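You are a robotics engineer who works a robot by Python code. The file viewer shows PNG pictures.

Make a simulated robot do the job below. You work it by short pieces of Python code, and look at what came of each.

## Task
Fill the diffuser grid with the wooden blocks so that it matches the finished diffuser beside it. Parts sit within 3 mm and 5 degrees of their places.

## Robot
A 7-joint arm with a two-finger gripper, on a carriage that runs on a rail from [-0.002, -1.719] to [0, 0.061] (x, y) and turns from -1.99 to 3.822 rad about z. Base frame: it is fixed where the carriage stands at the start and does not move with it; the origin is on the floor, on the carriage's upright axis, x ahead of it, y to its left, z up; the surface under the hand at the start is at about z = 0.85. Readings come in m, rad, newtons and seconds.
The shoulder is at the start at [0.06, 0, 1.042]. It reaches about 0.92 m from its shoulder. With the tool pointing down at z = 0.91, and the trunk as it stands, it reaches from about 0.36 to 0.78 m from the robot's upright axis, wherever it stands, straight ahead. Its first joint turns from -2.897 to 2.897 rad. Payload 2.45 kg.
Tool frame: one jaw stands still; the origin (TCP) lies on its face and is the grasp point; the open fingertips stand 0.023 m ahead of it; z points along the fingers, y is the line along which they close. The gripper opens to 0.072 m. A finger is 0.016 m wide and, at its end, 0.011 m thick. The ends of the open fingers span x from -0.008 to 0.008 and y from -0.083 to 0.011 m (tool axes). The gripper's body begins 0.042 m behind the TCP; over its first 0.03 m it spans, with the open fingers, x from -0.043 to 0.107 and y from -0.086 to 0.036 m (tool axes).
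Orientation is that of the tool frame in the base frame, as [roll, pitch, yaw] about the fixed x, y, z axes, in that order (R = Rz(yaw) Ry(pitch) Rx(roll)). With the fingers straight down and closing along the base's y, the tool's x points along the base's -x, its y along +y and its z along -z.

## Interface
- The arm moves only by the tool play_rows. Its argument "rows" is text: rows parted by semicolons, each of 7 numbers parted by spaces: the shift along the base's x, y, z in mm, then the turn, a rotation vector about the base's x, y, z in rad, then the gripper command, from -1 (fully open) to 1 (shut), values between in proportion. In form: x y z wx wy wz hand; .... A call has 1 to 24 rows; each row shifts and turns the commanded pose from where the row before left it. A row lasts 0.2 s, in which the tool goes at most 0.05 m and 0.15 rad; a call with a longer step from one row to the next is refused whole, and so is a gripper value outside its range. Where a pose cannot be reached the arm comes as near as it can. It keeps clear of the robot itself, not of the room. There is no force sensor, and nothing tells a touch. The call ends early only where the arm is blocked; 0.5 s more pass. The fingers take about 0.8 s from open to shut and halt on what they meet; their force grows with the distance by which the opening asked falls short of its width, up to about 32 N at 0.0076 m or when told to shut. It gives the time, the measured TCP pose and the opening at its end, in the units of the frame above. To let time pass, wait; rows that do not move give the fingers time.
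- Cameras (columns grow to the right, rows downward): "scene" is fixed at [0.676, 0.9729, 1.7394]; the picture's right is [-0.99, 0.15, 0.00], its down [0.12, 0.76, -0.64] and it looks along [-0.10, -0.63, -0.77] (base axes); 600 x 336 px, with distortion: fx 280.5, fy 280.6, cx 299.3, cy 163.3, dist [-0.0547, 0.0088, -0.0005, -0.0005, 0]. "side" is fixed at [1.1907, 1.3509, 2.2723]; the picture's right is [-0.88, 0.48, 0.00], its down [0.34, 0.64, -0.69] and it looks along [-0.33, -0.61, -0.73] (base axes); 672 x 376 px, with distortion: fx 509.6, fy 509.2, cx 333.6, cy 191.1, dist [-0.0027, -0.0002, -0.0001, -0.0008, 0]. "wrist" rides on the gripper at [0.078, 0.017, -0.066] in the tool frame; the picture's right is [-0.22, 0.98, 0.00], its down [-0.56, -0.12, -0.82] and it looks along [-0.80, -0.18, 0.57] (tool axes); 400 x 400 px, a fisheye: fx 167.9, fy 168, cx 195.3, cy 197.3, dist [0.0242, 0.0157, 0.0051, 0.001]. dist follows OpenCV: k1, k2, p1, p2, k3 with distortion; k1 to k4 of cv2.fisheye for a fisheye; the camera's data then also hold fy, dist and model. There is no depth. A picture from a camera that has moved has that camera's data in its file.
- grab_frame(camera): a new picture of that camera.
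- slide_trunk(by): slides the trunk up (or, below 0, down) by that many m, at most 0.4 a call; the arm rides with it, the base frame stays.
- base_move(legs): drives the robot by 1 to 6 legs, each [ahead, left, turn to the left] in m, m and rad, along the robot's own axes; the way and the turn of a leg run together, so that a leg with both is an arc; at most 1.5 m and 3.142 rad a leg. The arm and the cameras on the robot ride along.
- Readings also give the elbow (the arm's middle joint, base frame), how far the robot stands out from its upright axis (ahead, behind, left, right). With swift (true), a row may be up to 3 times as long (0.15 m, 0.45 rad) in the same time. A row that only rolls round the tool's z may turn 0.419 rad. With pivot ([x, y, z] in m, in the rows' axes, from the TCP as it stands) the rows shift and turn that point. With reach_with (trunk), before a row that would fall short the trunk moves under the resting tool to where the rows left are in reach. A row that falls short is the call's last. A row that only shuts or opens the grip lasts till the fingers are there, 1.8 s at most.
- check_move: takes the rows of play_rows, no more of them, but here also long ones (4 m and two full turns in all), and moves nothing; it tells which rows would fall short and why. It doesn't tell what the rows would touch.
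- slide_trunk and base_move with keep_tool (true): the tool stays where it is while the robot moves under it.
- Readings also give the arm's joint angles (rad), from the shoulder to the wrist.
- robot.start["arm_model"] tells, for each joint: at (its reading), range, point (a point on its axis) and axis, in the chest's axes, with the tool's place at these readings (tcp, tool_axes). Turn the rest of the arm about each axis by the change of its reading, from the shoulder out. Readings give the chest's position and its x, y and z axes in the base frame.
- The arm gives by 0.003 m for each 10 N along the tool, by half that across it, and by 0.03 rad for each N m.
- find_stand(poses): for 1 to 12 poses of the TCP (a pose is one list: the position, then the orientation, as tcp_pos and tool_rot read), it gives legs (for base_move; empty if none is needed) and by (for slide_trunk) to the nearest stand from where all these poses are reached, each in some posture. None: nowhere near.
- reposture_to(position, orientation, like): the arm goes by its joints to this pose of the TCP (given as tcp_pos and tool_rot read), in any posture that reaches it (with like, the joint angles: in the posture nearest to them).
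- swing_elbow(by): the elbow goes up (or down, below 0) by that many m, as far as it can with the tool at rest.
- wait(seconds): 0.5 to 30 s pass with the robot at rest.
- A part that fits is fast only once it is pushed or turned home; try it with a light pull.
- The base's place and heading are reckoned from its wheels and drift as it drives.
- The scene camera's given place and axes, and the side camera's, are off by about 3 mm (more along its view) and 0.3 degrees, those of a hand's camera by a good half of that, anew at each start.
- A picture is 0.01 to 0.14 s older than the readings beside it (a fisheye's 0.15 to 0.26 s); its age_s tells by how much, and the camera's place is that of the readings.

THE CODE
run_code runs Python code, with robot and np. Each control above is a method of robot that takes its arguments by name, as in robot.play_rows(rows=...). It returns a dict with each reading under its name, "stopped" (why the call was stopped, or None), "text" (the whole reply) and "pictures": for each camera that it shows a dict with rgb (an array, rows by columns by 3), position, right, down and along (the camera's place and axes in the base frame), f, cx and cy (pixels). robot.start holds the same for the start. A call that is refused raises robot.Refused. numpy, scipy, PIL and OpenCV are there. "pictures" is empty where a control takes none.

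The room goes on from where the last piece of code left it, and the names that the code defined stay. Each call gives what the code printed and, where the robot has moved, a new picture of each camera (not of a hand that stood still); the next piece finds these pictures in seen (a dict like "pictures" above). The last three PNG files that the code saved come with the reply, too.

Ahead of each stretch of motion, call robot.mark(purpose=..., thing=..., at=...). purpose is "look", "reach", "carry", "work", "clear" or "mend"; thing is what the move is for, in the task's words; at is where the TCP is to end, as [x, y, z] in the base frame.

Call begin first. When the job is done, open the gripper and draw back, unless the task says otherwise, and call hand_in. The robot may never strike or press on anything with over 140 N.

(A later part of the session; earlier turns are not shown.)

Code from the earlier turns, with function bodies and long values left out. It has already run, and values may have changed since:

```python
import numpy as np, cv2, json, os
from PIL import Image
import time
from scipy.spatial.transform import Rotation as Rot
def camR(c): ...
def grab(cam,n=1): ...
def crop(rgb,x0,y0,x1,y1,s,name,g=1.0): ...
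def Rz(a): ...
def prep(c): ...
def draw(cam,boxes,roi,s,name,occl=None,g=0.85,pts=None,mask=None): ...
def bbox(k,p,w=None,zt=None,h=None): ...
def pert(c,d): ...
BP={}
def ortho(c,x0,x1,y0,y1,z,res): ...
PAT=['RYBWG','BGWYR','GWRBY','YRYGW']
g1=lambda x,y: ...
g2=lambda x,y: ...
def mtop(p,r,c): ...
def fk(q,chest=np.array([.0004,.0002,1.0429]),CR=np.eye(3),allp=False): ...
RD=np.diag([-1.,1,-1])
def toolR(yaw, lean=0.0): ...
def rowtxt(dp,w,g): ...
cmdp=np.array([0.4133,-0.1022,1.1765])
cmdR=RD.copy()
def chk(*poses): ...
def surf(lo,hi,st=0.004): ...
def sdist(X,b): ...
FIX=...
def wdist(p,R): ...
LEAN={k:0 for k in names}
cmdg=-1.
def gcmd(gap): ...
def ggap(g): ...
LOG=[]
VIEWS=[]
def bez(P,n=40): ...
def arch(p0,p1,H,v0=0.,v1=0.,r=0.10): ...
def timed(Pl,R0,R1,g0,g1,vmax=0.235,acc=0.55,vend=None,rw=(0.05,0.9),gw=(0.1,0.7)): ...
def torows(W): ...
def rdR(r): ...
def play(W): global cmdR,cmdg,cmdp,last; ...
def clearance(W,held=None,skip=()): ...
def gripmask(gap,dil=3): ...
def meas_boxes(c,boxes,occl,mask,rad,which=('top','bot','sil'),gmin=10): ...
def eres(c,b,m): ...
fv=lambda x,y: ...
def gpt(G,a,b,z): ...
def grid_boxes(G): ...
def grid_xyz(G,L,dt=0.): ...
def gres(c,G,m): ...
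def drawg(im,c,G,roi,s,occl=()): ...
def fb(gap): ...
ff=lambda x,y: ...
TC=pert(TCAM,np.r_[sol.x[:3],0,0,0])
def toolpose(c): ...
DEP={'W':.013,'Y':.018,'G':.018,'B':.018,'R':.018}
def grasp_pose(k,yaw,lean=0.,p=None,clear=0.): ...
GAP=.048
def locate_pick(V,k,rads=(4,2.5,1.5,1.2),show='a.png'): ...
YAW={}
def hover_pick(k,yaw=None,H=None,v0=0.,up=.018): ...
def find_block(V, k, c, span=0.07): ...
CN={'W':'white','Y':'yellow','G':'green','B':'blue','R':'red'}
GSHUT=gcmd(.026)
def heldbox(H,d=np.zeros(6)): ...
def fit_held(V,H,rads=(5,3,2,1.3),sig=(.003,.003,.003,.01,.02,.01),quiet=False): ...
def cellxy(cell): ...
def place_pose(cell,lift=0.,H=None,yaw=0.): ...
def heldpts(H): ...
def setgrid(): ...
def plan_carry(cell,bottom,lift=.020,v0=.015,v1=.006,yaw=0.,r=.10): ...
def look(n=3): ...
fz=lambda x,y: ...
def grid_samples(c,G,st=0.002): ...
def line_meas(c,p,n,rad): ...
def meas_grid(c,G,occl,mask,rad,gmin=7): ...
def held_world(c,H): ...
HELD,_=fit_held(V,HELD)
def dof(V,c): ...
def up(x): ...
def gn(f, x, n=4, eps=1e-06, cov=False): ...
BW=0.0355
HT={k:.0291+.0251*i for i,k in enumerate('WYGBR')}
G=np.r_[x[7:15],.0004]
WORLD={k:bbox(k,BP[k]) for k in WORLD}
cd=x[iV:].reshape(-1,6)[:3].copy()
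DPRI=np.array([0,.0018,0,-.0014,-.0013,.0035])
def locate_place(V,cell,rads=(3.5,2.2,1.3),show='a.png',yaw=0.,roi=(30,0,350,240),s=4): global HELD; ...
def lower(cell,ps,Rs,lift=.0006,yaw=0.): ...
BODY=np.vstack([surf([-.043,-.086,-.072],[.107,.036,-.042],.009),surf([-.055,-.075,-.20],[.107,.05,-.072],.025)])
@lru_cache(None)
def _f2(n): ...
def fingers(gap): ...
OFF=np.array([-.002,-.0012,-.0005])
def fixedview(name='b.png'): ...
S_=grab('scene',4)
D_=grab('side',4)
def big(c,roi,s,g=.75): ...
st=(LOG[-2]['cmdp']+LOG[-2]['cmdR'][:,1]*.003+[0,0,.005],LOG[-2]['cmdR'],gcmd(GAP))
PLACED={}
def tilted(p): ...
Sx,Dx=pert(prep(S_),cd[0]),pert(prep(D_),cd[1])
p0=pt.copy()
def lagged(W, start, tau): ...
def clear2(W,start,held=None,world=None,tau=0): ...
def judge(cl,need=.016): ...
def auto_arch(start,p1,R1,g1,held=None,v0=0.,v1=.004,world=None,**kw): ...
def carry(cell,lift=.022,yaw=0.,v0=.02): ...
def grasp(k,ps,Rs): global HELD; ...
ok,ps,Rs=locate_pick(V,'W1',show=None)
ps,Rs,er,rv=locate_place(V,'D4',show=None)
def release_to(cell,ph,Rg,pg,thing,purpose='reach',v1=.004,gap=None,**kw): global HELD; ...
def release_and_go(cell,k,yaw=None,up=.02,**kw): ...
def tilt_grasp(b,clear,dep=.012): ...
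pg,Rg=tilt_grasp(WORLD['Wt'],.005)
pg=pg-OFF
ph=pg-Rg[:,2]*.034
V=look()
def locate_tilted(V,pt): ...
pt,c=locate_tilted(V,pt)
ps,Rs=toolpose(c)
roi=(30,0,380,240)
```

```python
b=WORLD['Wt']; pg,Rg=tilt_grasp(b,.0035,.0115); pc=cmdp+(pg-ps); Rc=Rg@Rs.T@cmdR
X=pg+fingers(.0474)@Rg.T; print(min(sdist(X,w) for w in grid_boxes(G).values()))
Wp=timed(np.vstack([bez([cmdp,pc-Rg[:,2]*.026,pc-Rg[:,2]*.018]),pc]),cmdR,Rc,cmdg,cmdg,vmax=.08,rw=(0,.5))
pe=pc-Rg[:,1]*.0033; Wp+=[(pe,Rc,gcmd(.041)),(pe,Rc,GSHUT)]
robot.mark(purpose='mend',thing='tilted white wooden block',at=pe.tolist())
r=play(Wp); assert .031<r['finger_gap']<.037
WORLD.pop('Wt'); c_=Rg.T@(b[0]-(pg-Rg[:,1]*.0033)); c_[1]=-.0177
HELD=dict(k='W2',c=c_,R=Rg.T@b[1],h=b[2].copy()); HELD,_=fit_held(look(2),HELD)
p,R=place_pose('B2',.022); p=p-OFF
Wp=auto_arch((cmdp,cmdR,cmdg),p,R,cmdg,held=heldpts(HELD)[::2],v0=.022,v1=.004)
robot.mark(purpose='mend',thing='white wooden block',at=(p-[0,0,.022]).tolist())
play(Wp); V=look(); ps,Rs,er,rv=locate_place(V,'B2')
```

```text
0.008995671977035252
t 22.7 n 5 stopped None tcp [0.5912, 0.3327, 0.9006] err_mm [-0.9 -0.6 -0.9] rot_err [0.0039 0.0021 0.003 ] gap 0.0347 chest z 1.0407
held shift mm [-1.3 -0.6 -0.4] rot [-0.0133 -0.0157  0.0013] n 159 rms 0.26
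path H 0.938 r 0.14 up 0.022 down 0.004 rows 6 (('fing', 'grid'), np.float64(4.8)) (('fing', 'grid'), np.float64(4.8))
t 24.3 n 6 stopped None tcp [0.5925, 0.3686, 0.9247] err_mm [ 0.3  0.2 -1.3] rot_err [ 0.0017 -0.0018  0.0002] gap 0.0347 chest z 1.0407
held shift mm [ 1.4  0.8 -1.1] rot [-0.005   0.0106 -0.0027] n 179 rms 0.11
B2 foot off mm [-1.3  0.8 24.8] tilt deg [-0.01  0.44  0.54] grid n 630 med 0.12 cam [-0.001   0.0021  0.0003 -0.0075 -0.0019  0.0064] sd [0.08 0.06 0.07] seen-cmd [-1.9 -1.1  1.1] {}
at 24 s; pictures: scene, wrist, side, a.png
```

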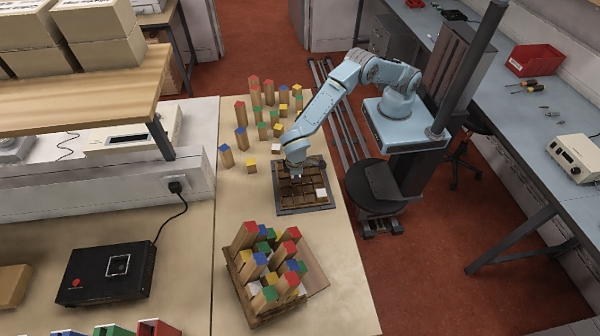

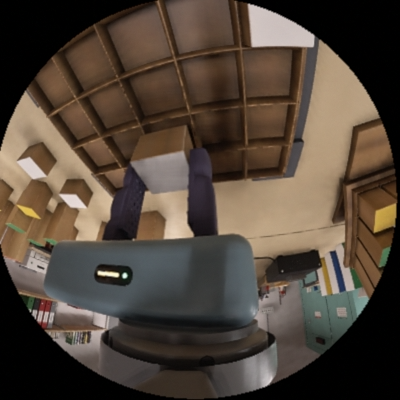

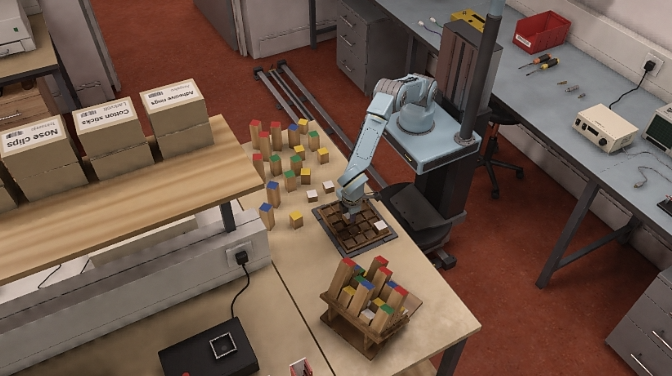

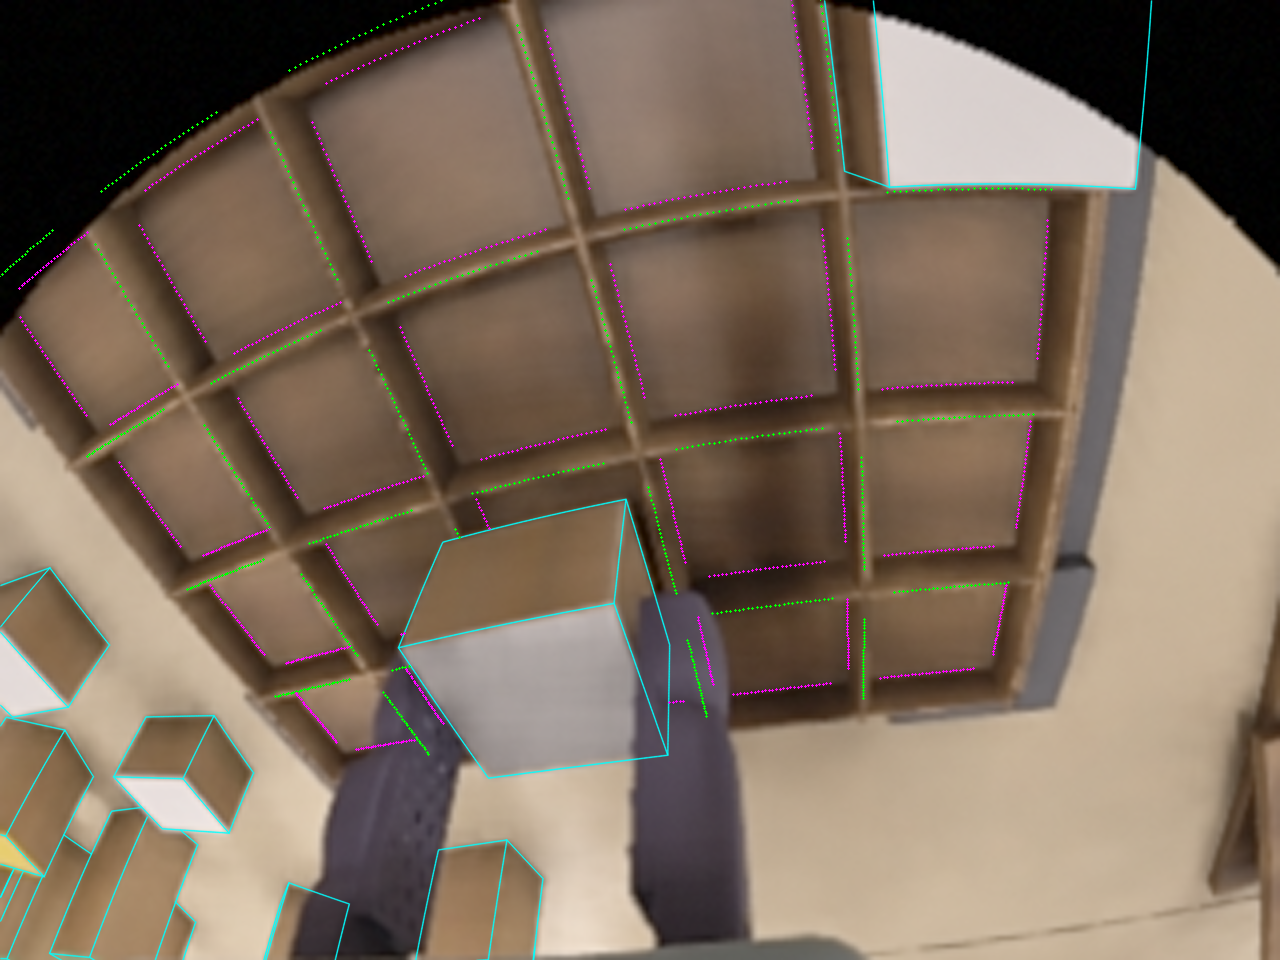

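```python
def seat(cell,ps,Rs,er,lift=.0006,yaw=0.):
    assert np.abs(er[:2]).max()<.0045 and er[2]>.0135,er
    lower(cell,ps,Rs,lift=lift,yaw=yaw); V=look(); global HELD
    H0=dict(HELD); ps,Rs,er,rv=locate_place(V,cell,show=None,yaw=yaw); HELD=H0
    assert np.abs(er[:2]).max()<.0025 and er[2]<.004,er
    return V
seat('B2',ps,Rs,er,lift=.0008); release_and_go('B2','W3')
V=look(); ok,ps,Rs=locate_pick(V,'W3'); print(ok); fixedview()
```

```text
t 25.3 n 4 stopped None tcp [0.5923, 0.3673, 0.9036] err_mm [-1.1 -0.3  1.6] rot_err [ 0.0005 -0.0051 -0.0006] gap 0.0347 chest z 1.0408
held shift mm [-0.4 -0.2  0.1] rot [ 0.0039 -0.0099 -0.0011] n 136 rms 0.18
B2 foot off mm [0.2 0.4 2. ] tilt deg [ 0.03 -0.79  0.05] grid n 561 med 0.13 cam [-0.0006  0.0022  0.0007 -0.0006 -0.0025  0.0043] sd [0.06 0.05 0.06] seen-cmd [-2.4 -0.6  2.5] {'cD4': 0.79}
path H 0.942 r 0.14 up 0.029 down 0.004 rows 7 (('fing', 'cB2'), np.float64(3.8)) (('fing', 'cB2'), np.float64(3.8))
t 25.9 n 1 stopped None tcp [0.5928, 0.3674, 0.9011] err_mm [-0.6 -0.2 -0.9] rot_err [-0.0005 -0.0001  0.0004] gap 0.0484 chest z 1.0406
t 27.9 n 8 stopped None tcp [0.5752, 0.1796, 0.9202] err_mm [-0.7  0.7 -1.1] rot_err [0.0018 0.0018 0.0039] gap 0.0484 chest z 1.0412
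W3 moved mm [-0.5  0.3] deg -0.2 n 183 rms 0.07 cam [ 0.0007  0.0013 -0.0011  0.0001 -0.0007  0.0057] seen-cmd [-1.8 -1.2 -0.3] [-0.0002  0.0015  0.008 ]
 others {}
True
at 28 s; pictures: scene, wrist, side, a.png, b.png
```

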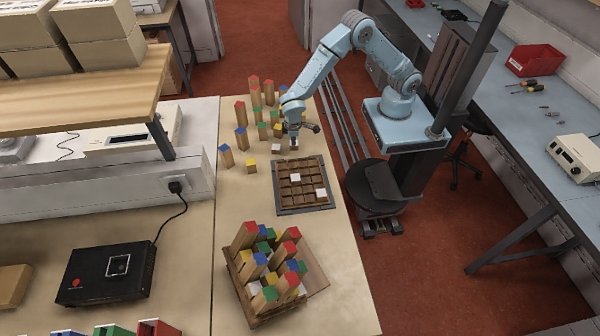

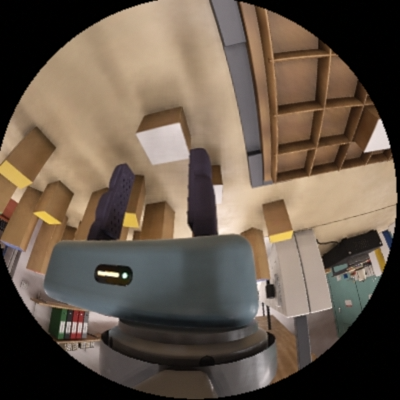

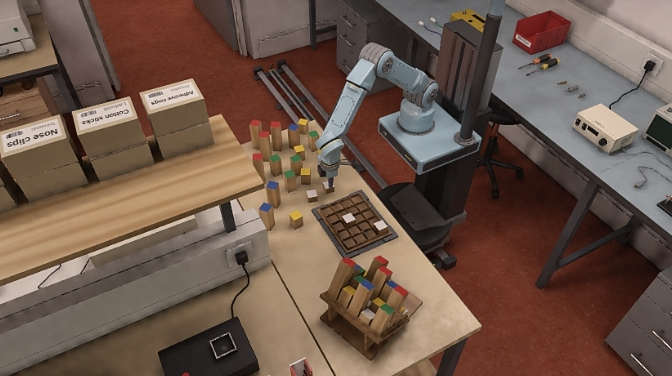

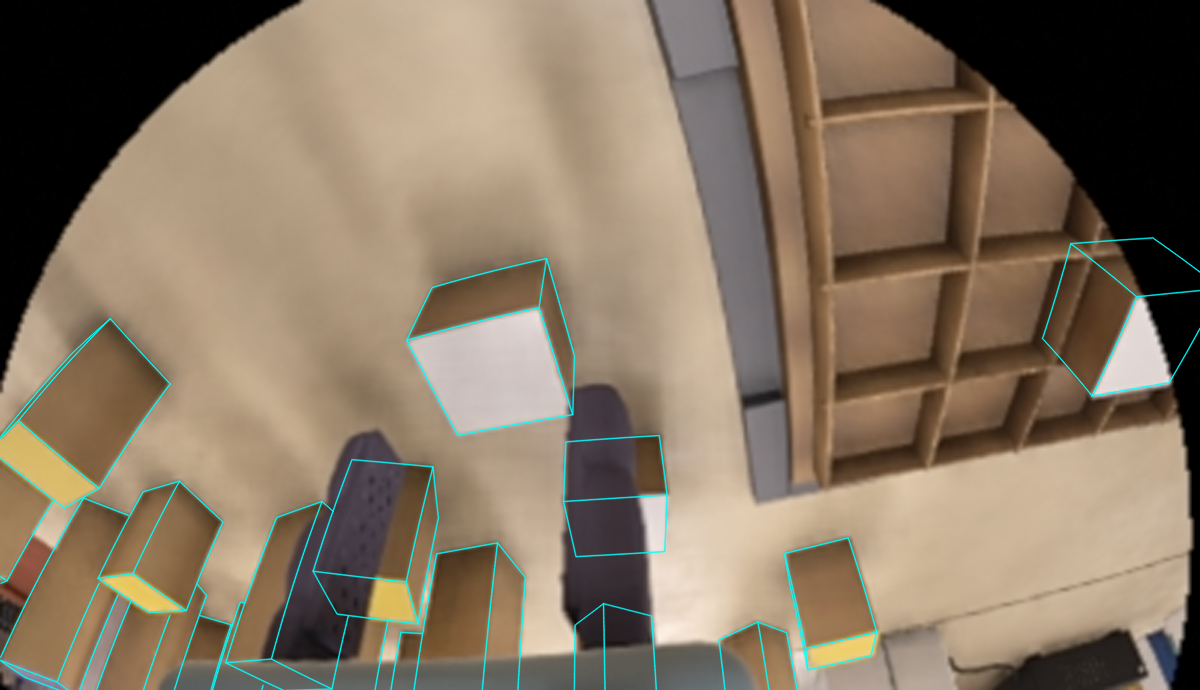

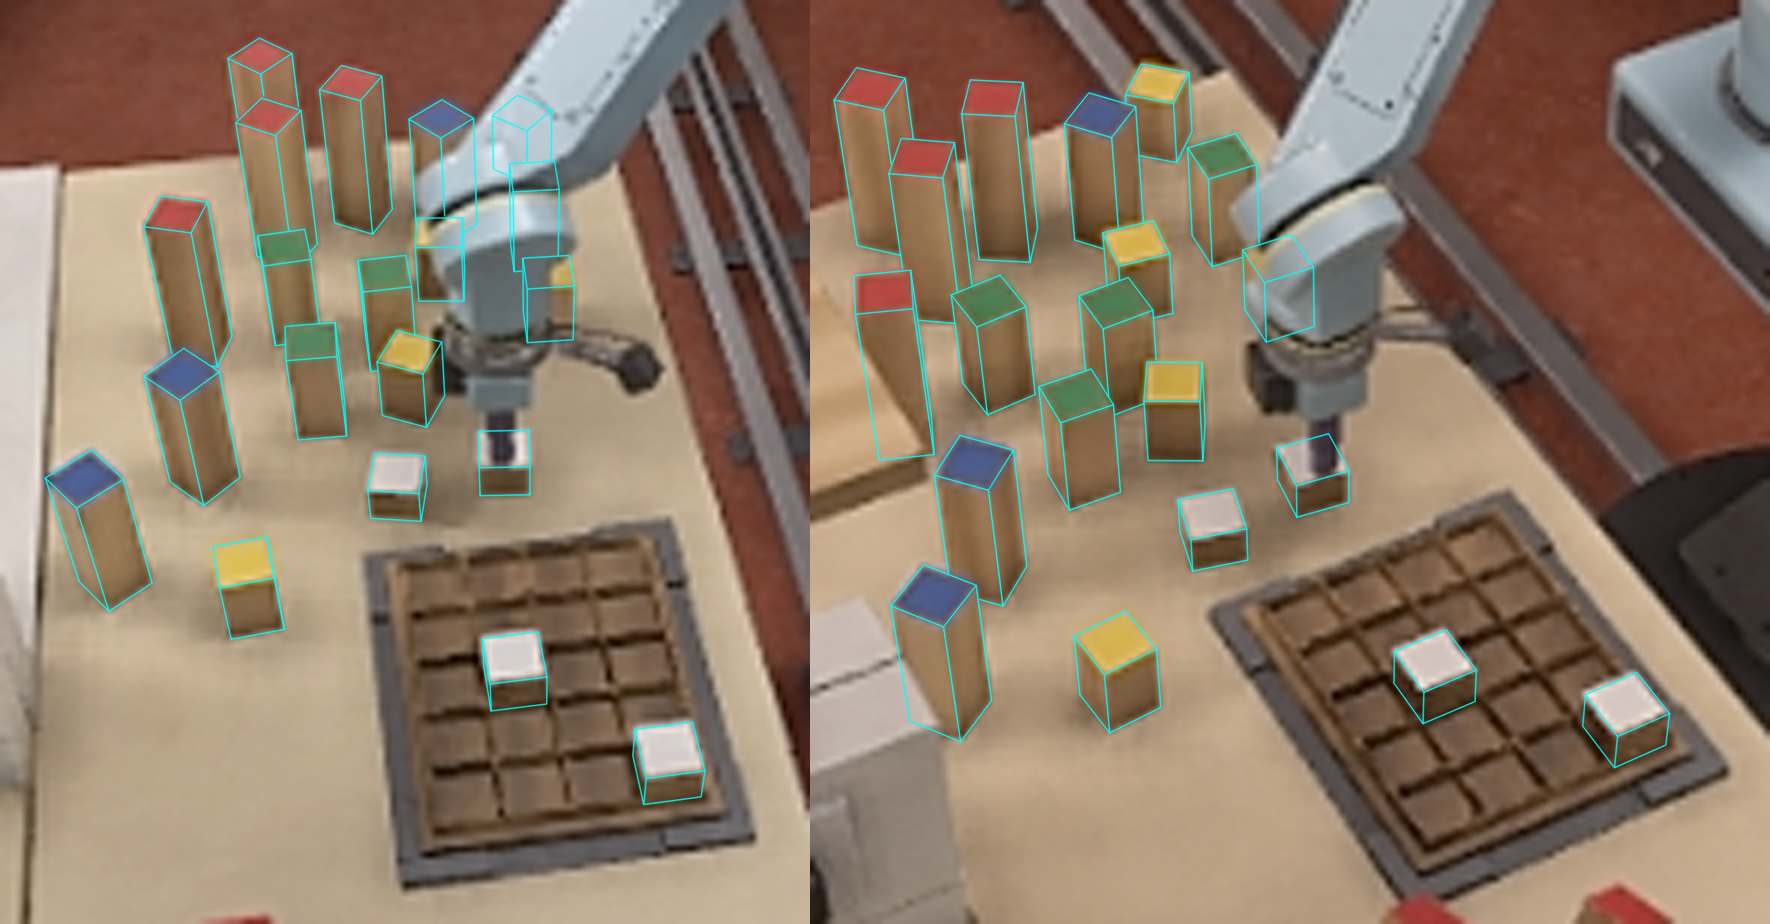

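```python
OFF=np.array([-.0018,-.0005,0.])
grasp('W3',ps,Rs); carry('A3'); V=look(); ps,Rs,er,rv=locate_place(V,'A3')
def fit_placed(views,key,sig=(.002,.002,.003,.03,.03,.05)):
    b0=WORLD[key]; d=np.zeros(6); bx=lambda d:(b0[0]+d[:3],Rot.from_rotvec(d[3:]).as_matrix()@b0[1],b0[2])
    for rad in(3,2,1.3):
        Ms=[]
        for v in views:
            if key not in v['world']: continue
            oc={j:b for j,b in v['world'].items() if j!=key}; oc.update(grid_boxes(G))
            if v['held']: oc['h']=held_world(v['c'],v['held'])
            m=meas_boxes(v['c'],{0:bx(d)},oc,gripmask(v['V']['gap']),rad,which=('top','sil')).get(0)
            if m: Ms.append((v['c'],m))
        if not Ms: return None
        d,C=gn(lambda d:(np.concatenate([eres(c,bx(d),m) for c,m in Ms]),d/np.array(sig)*2),d,3,cov=True)
    print(key,'off mm',(d[:3]*1000).round(1),'deg',np.degrees(d[3:]).round(1),'sd',(np.sqrt(np.diag(C))[:3]*1000).round(1),'views',len(Ms),'n',sum(len(m[0]) for c,m in Ms)); return d
fit_placed(VIEWS,'cB2'); fit_placed(VIEWS,'cD4')
```

```text
t 29.5 n 5 stopped None tcp [0.5739, 0.1749, 0.8879] err_mm [-0.8  0.5 -0.2] rot_err [-0.0007  0.0026  0.0038] gap 0.0346 chest z 1.0412
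held shift mm [ 0.1 -0.1 -1. ] rot [-0.0002 -0.0064 -0.0016] n 177 rms 0.12
path H 1.010 r 0.14 up 0.020 down 0.047 rows 11 (('held', 'cB2'), np.float64(6.7)) (('held', 'cB2'), np.float64(7.9))
t 32.2 n 11 stopped None tcp [0.6342, 0.4082, 0.9223] err_mm [-0.2  0.2 -1.4] rot_err [-0.0014  0.0006 -0.0012] gap 0.0346 chest z 1.0412
held shift mm [ 0.3  0.2 -0. ] rot [-0.0034  0.0002  0.0002] n 182 rms 0.13
A3 foot off mm [-1.2 -0.1 21.2] tilt deg [-0.16  0.03  0.17] grid n 474 med 0.13 cam [-0.0004  0.0026 -0.0016 -0.0013 -0.0014  0.0047] sd [0.1  0.06 0.08] seen-cmd [-2.8 -0.6 -0.9] {}
cB2 off mm [ 0.4 -0.6  0. ] deg [-0.7 -0.6 -0.1] sd [0.1 0.1 0.1] views 2 n 208
cD4 off mm [ 0.2 -0.3 -0.4] deg [ 0.3 -0.   0.1] sd [0.2 0.2 0.5] views 2 n 163
at 32 s; pictures: scene, wrist, side, a.png
```

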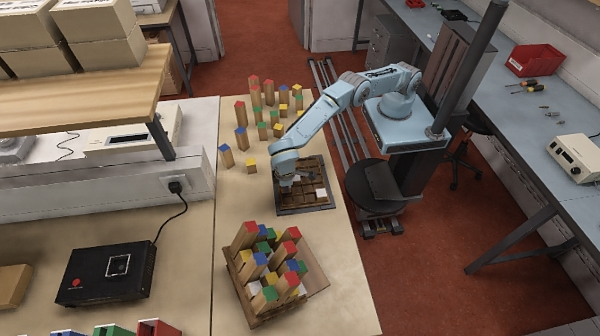

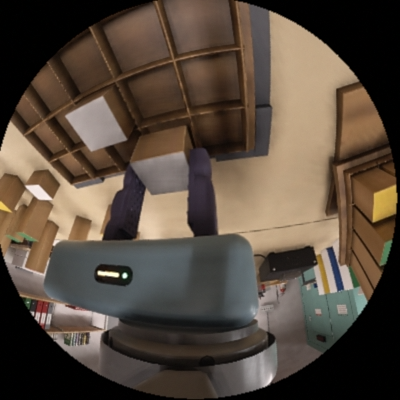

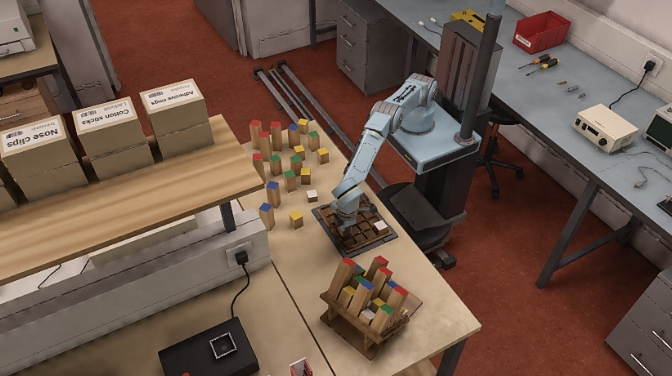

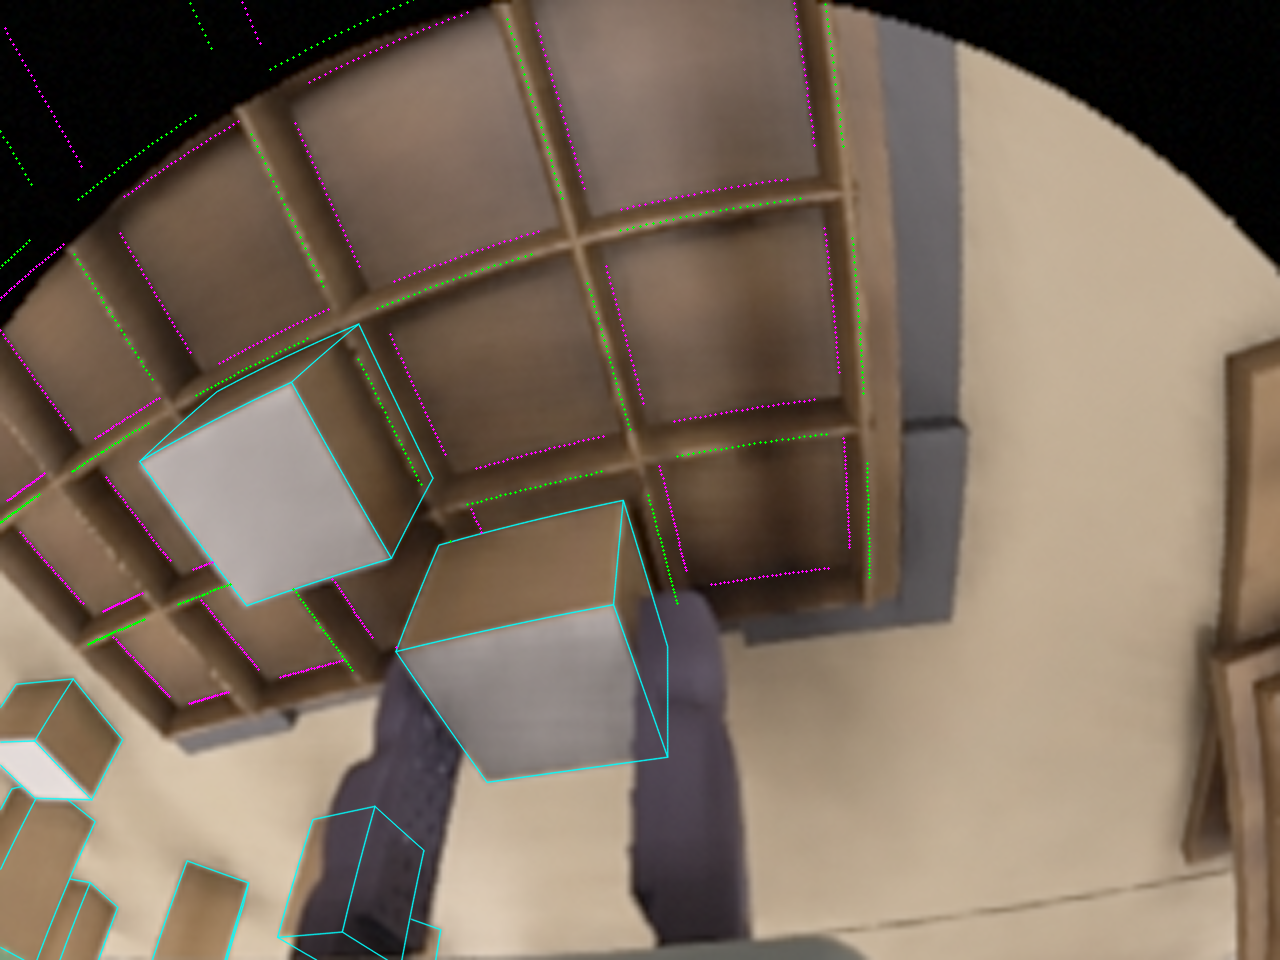

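```python
def nb_top(cell):
    xy=cellxy(cell); t=[b[0][2]+b[2][2] for k,b in WORLD.items() if k in PLACED and np.abs(b[0][:2]-xy).max()<.05]
    return max(t+[G[5]])
def carry(cell,yaw=0.,v0=.02,**kw):
    assert PAT['ABCD'.index(cell[0])][int(cell[1])]==HELD['k'][0] and 'c'+cell not in WORLD
    lift=max(.022,nb_top(cell)-G[4]+.014)
    p,R=place_pose(cell,lift,yaw=yaw); p=p-OFF
    Wp=auto_arch((cmdp,cmdR,cmdg),p,R,cmdg,held=heldpts(HELD)[::2],v0=v0,v1=.004,**kw)
    t=robot.check_move(rows=torows(Wp)[0])['text']; assert 'every row' in t,t
    robot.mark(purpose='carry',thing=CN[HELD['k'][0]]+' wooden block',at=(p-[0,0,lift]).tolist())
    play(Wp)
def lower(cell,ps,Rs,lift=.0003,yaw=0.):
    pt,Rt=place_pose(cell,lift,yaw=yaw); pc=cmdp+(pt-ps); Rc=Rt@Rs.T@cmdR
    dz=cmdp[2]-pc[2]
    if lift<.005:
        hs=[min(dz-.002,max(.0145,dz-.006)),.0085,.003,0] if dz<.03 else [dz-.006,(dz+.009)/2,.014,.007,.002,0]
        Wp=[(np.r_[pc[:2],pc[2]+h],Rc,cmdg) for h in hs]
    else:
        a=np.r_[pc[:2],cmdp[2]-.005]; Wp=[(a,Rc,cmdg)]+timed(np.array([a,pc]),Rc,Rc,cmdg,cmdg,vmax=.13)
    robot.mark(purpose='carry',thing=CN[HELD['k'][0]]+' wooden block',at=(pc-[0,0,lift]).tolist())
    return play(Wp)
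LEAN['G4']=12
seat('A3',ps,Rs,er,lift=.0003); release_and_go('A3','G4')
V=look(); ok,ps,Rs=locate_pick(V,'G4'); print(ok); fixedview()
```

```text
t 33.3 n 4 stopped None tcp [0.6338, 0.4087, 0.9026] err_mm [-1.8  0.8 -0.2] rot_err [0.0039 0.004  0.0018] gap 0.0346 chest z 1.0412
held shift mm [-0.4 -0.3  0.4] rot [ 0.0053 -0.0025  0.0012] n 148 rms 0.18
A3 foot off mm [0.4 0.2 1.7] tilt deg [ 0.05 -0.07  0.06] grid n 417 med 0.16 cam [-0.0005  0.002  -0.0008 -0.003  -0.0021  0.005 ] sd [0.08 0.06 0.07] seen-cmd [-2.8 -0.2  1. ] {}
path H 0.982 r 0.14 up 0.025 down 0.004 rows 10 (('fing', 'cA3'), np.float64(4.1)) (('fing', 'cA3'), np.float64(4.1))
t 33.9 n 1 stopped None tcp [0.6345, 0.4079, 0.9025] err_mm [-1.1 -0.  -0.3] rot_err [ 0.0039  0.005  -0.0002] gap 0.0478 chest z 1.0411
t 36.5 n 11 stopped None tcp [0.6947, 0.1028, 0.97] err_mm [-1.7  0.4 -0.1] rot_err [0.0026 0.0023 0.0009] gap 0.0478 chest z 1.0412
G4 moved mm [0.1 0.2] deg -1.0 n 188 rms 0.16 cam [-0.0008  0.0025  0.0013 -0.0017 -0.0019  0.0027] seen-cmd [-2.4 -0.4  1.5] [-0.0016  0.0013  0.0043]
 others {}
True
at 36 s; pictures: scene, wrist, side, a.png, b.png
```

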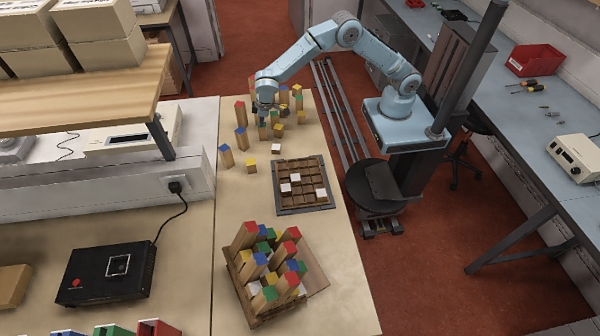

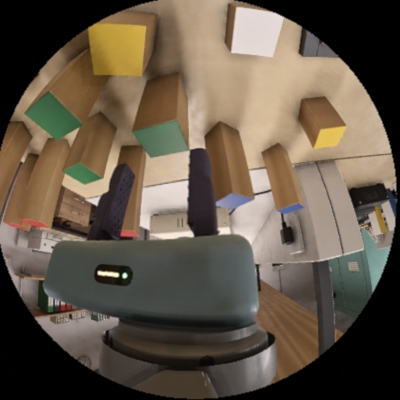

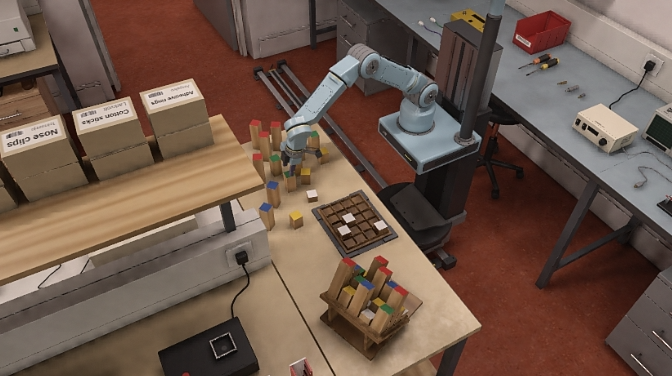

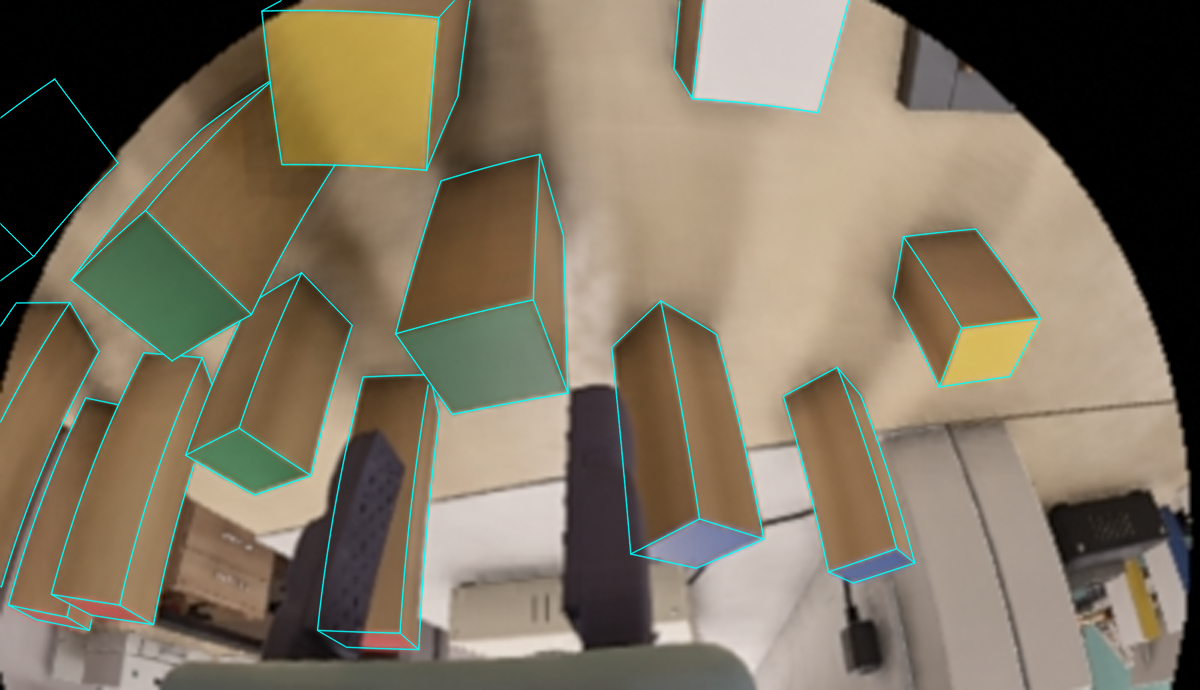

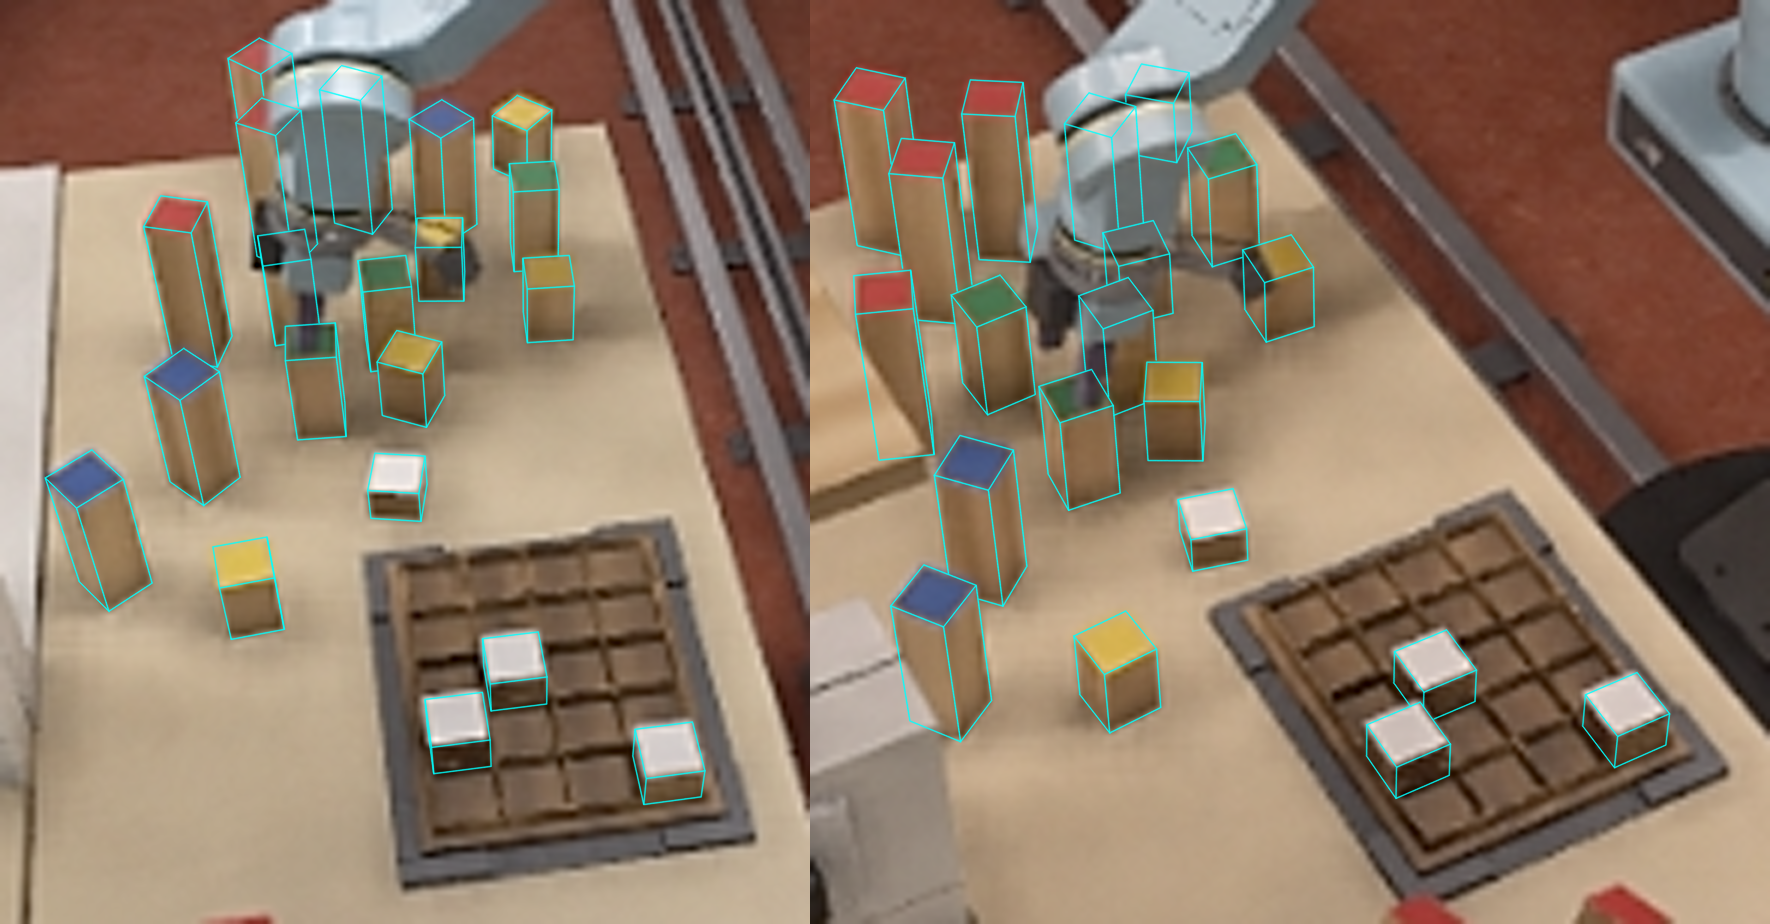

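```python
OFF=np.array([-.0022,-.0004,0.0003])
grasp('G4',ps,Rs); carry('A4'); V=look(); ps,Rs,er,rv=locate_place(V,'A4'); print(last['joint angles'])
```

```text
t 38.0 n 5 stopped None tcp [0.6971, 0.0991, 0.9296] err_mm [-0.1  1.3 -1.1] rot_err [-0.      0.0017 -0.0013] gap 0.0349 chest z 1.0421
held shift mm [-0.  -0.8 -1.8] rot [-0.0085  0.0052  0.0015] n 208 rms 0.12
path H 1.000 r 0.14 up 0.020 down 0.004 rows 11 (('held', 'cA3'), np.float64(16.0)) (('held', 'cA3'), np.float64(15.1))
t 40.5 n 11 stopped None tcp [0.6323, 0.451, 0.9877] err_mm [ 0.6  1.1 -0.1] rot_err [ 0.0012  0.0027 -0.004 ] gap 0.0349 chest z 1.0421
held shift mm [ 0.4  0.5 -0.2] rot [0.0014 0.0015 0.0032] n 229 rms 0.13
A4 foot off mm [-0.3 -1.5 44.4] tilt deg [-0.29  0.06 -0.16] grid n 415 med 0.11 cam [-0.0012  0.0002  0.0013 -0.0055 -0.0018  0.0053] sd [0.14 0.1  0.17] seen-cmd [-2.  -2.   1.3] {}
[-0.714, 1.073, -0.033, 0.73, -0.52, 1.398, 0.344]
at 41 s; pictures: scene, wrist, side, a.png
```

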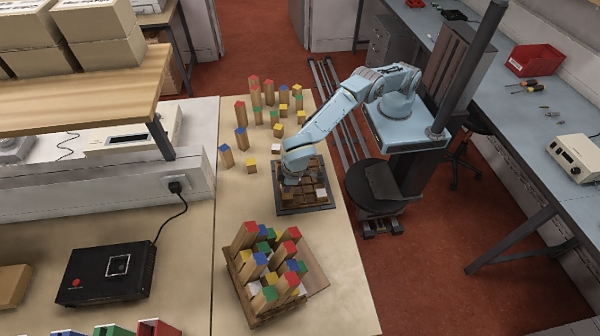

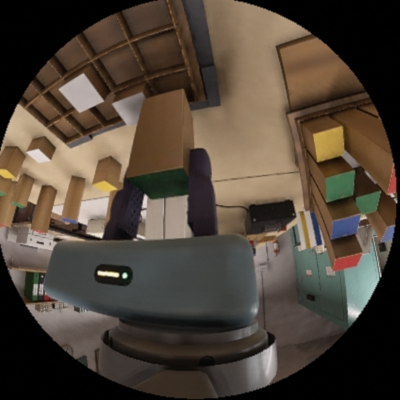

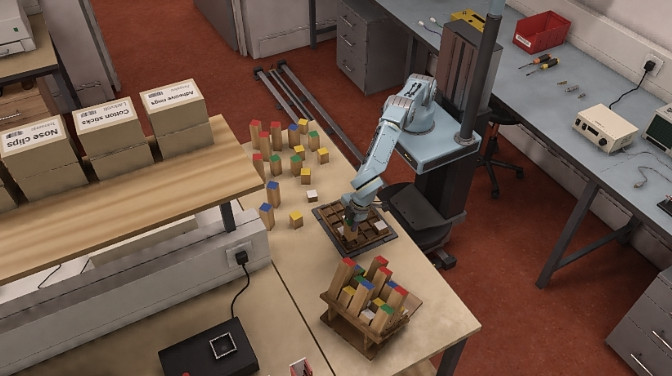

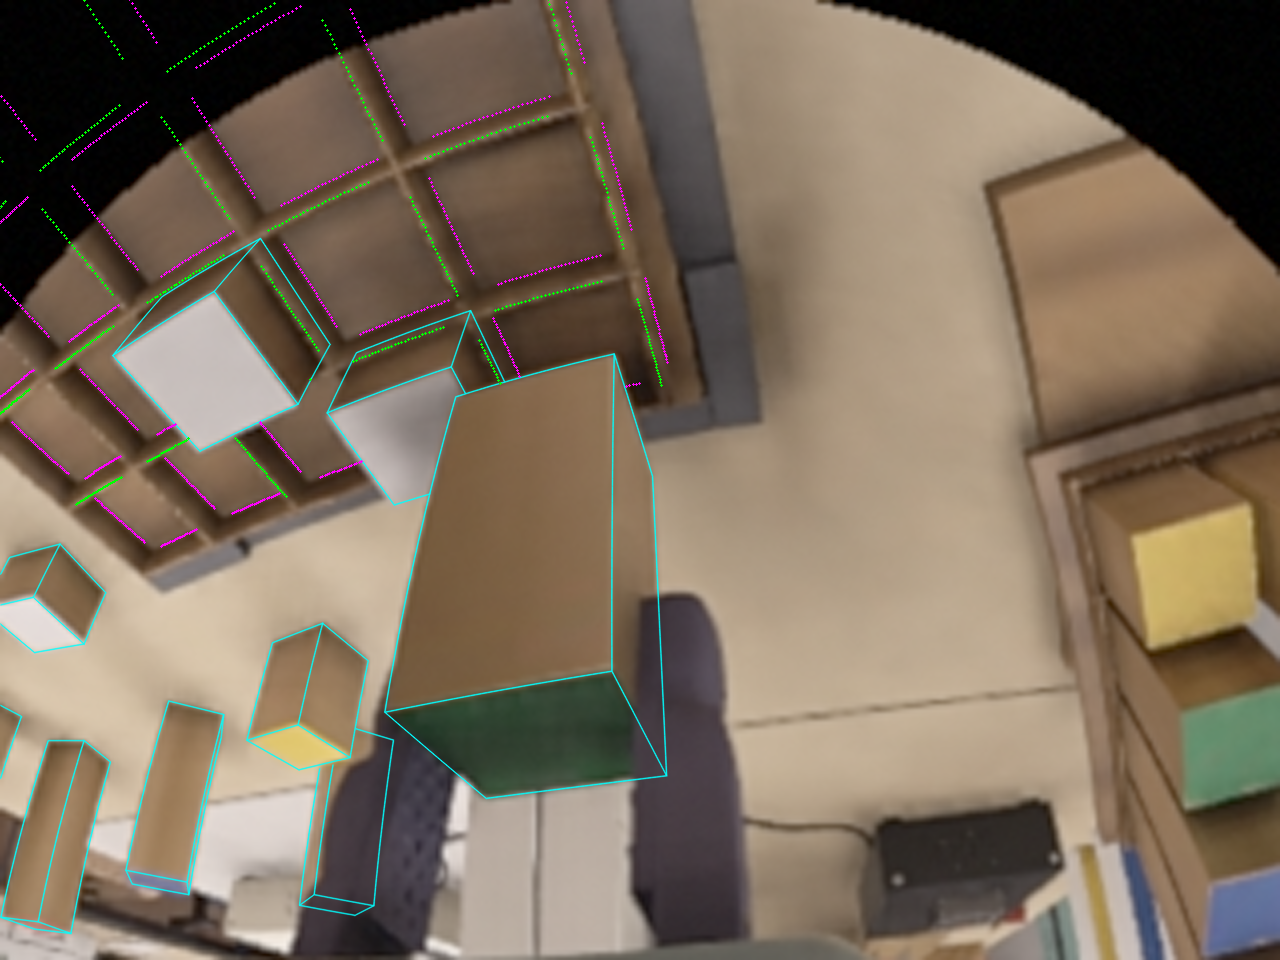

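```python
_look=look
def look(n=3,settle=.35):
    time.sleep(settle); return _look(n)
V=look(); ps,Rs,er,rv=locate_place(V,'A4',show=None)
seat('A4',ps,Rs,er,lift=.0003); release_and_go('A4','W4')
V=look(); ok,ps,Rs=locate_pick(V,'W4'); print(ok); fixedview()
```

```text
held shift mm [ 0.  0. -0.] rot [ 0.0007 -0.      0.0013] n 230 rms 0.13
A4 foot off mm [-0.3 -1.5 44.4] tilt deg [-0.31  0.05 -0.24] grid n 417 med 0.11 cam [-0.0012  0.0002  0.0013 -0.0055 -0.0018  0.0053] sd [0.14 0.1  0.17] seen-cmd [-2.  -2.   1.4] {}
t 42.1 n 6 stopped None tcp [0.6323, 0.4506, 0.9453] err_mm [ 0.4 -0.3  1.5] rot_err [ 0.0017 -0.0004  0.0022] gap 0.0349 chest z 1.0422
held shift mm [-1.7 -1.4  1.4] rot [-0.0064 -0.0083 -0.0249] n 188 rms 0.25
A4 foot off mm [ 2.6 -0.8 -0.9] tilt deg [-0.15 -0.46  1.68] grid n 341 med 0.13 cam [-0.0014  0.0025 -0.0008 -0.0076 -0.0031  0.0042] sd [0.11 0.08 0.13] seen-cmd [-1.9 -1.1  1. ] {}
Traceback (most recent call last):
  File "code33", line 6, in <module>
    seat('A4',ps,Rs,er,lift=.0003); release_and_go('A4','W4')
    ~~~~^^^^^^^^^^^^^^^^^^^^^^^^^^
  File "code29", line 6, in seat
    assert np.abs(er[:2]).max()<.0025 and er[2]<.004,er
           ^^^^^^^^^^^^^^^^^^^^^^^^^^^^^^^^^^^^^^^^^
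AssertionError: [ 0.00255229 -0.00077047 -0.00092049]
at 42 s; pictures: scene, wrist, side
```

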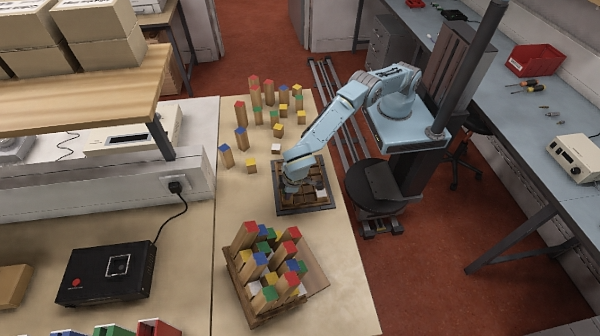

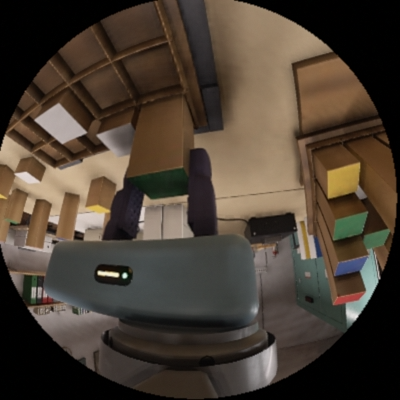

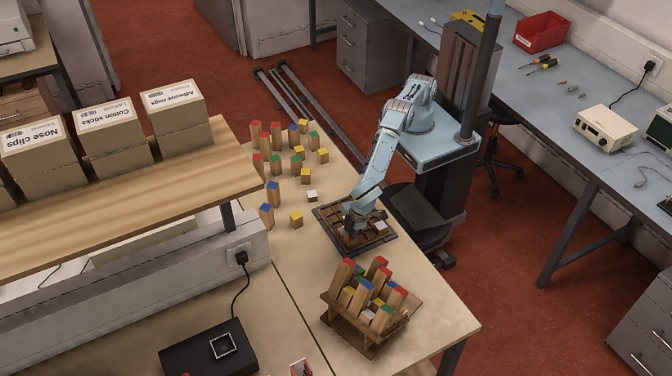

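```python
HELD=VIEWS[-2]['held']; VIEWS.pop()
def locate_cam(V,H,rads=(3.5,2.2,1.3)):
    mk=gripmask(V['gap']); d=DPRI.copy()
    for rad in rads:
        c=pert(V,d); oc={'h':held_world(c,H)} if H else {}
        M=meas_boxes(c,WORLD,{**oc,**grid_boxes(G)},mk,rad); mg=meas_grid(c,G,list(WORLD.values())+list(oc.values()),mk,rad)
        def f(d):
            c=pert(V,d)
            return np.concatenate([np.zeros(1)]+[eres(c,WORLD[j],m)*(.6 if j in PLACED else .5) for j,m in M.items()]+([gres(c,G,mg)] if mg else [])),(d-DPRI)/np.array([.0012]*3+[.003]*3)*2
        d,C=gn(f,d,3,cov=True)
    c=pert(V,d); eg=gres(c,G,mg)/mg[3]*.35 if mg else np.zeros(1)
    bad={j:round(float(np.median(np.abs(eres(c,WORLD[j],m)/m[3]*.35))),2) for j,m in M.items() if len(m[0])>25}
    return c,'grid n %d med %.2f cam %s sd %s seen-cmd %s %s'%(len(eg),np.median(np.abs(eg)),d.round(4),(np.sqrt(np.diag(C))[:3]*1000).round(2),((toolpose(c)[0]-cmdp)*1000).round(1),{j:v for j,v in bad.items() if v>.6})
def top_slip(V,H):
    T=dict(TC); T['spl']=V['spl']; T['img']=V['img']
    m=np.ones((400,400),bool); m[140:,184:226]=False; m[232:]=False
    M=meas_boxes(T,{0:heldbox(H)},{},m,3,which=('top',),gmin=9)[0]
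    return float(np.median(np.abs(eres(T,heldbox(H),M)/M[3]*.35)))
def locate_place(V,cell,show='a.png',yaw=0.,roi=(30,0,350,240),s=4,refit=True):
    global HELD
    if refit: HELD,Mh=fit_held(V,HELD,rads=(3,2,1.3),sig=(.002,.001,.002,.006,.015,.004))
    else: print('top edges off px %.2f'%top_slip(V,HELD))
    c,txt=locate_cam(V,HELD); hb=held_world(c,HELD); p,R=toolpose(c); bot=hb[0]-hb[1][:,2]*hb[2][2]
    er=np.r_[bot[:2]-cellxy(cell),bot[2]-G[4]]; rv=Rot.from_matrix(hb[1]@Rz(G[2]+yaw).T).as_rotvec()
    print(cell,'foot off mm',(er*1000).round(1),'tilt deg',np.degrees(rv).round(2),txt)
    VIEWS.append(dict(V=V,c=c,world=dict(WORLD),held=dict(HELD)))
    if show:
        im=drawg(draw(c,list(WORLD.values())+[hb],roi,s,None,g=.7),c,G,roi,s,list(WORLD.values())+[hb]); Image.fromarray(im).save(show)
    return p,R,er,rv
def seat(cell,ps,Rs,er,lift=.0003,yaw=0.):
    assert np.abs(er[:2]).max()<.0045 and er[2]>.0135,er
    lower(cell,ps,Rs,lift=lift,yaw=yaw); V=look(2,0)
    ps,Rs,er,rv=locate_place(V,cell,show=None,yaw=yaw,refit=False)
    assert np.abs(er[:2]).max()<.0025 and er[2]<.0035 and top_slip(V,HELD)<1.2,er
def look(n=3,settle=.1):
    time.sleep(settle); return _look(n)
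V=look(); ps,Rs,er,rv=locate_place(V,'A4',refit=False,show='c.png')
assert np.abs(er).max()<.002 and top_slip(V,HELD)<1
release_and_go('A4','W4')
V=look(); ok,ps,Rs=locate_pick(V,'W4'); print(ok); fixedview()
```

```text
top edges off px 0.11
A4 foot off mm [ 0.3  0.5 -0.1] tilt deg [-0.29  0.    0.2 ] grid n 338 med 0.12 cam [-0.0013  0.0026 -0.001  -0.009  -0.003   0.0042] sd [0.14 0.08 0.14] seen-cmd [-1.8 -1.1  0.8] {}
path H 0.999 r 0.14 up 0.039 down 0.004 rows 10 (('fing', 'cA4'), np.float64(5.9)) (('fing', 'cA4'), np.float64(6.0))
t 42.7 n 1 stopped None tcp [0.6318, 0.4519, 0.943] err_mm [-0.1  1.  -0.8] rot_err [-0.0003 -0.0004  0.0018] gap 0.0479 chest z 1.0421
t 45.3 n 11 stopped None tcp [0.6551, 0.1904, 0.9195] err_mm [-0.1  0.6 -1.1] rot_err [ 0.0025  0.0035 -0.0006] gap 0.0479 chest z 1.0417
W4 moved mm [-0.2  0.3] deg -0.2 n 186 rms 0.08 cam [ 0.0014  0.0011  0.002  -0.0004  0.0018  0.0045] seen-cmd [-0.9 -1.   0.8] [0.001  0.0053 0.0027]
 others {}
True
at 45 s; pictures: scene, wrist, side, c.png, a.png, b.png
```

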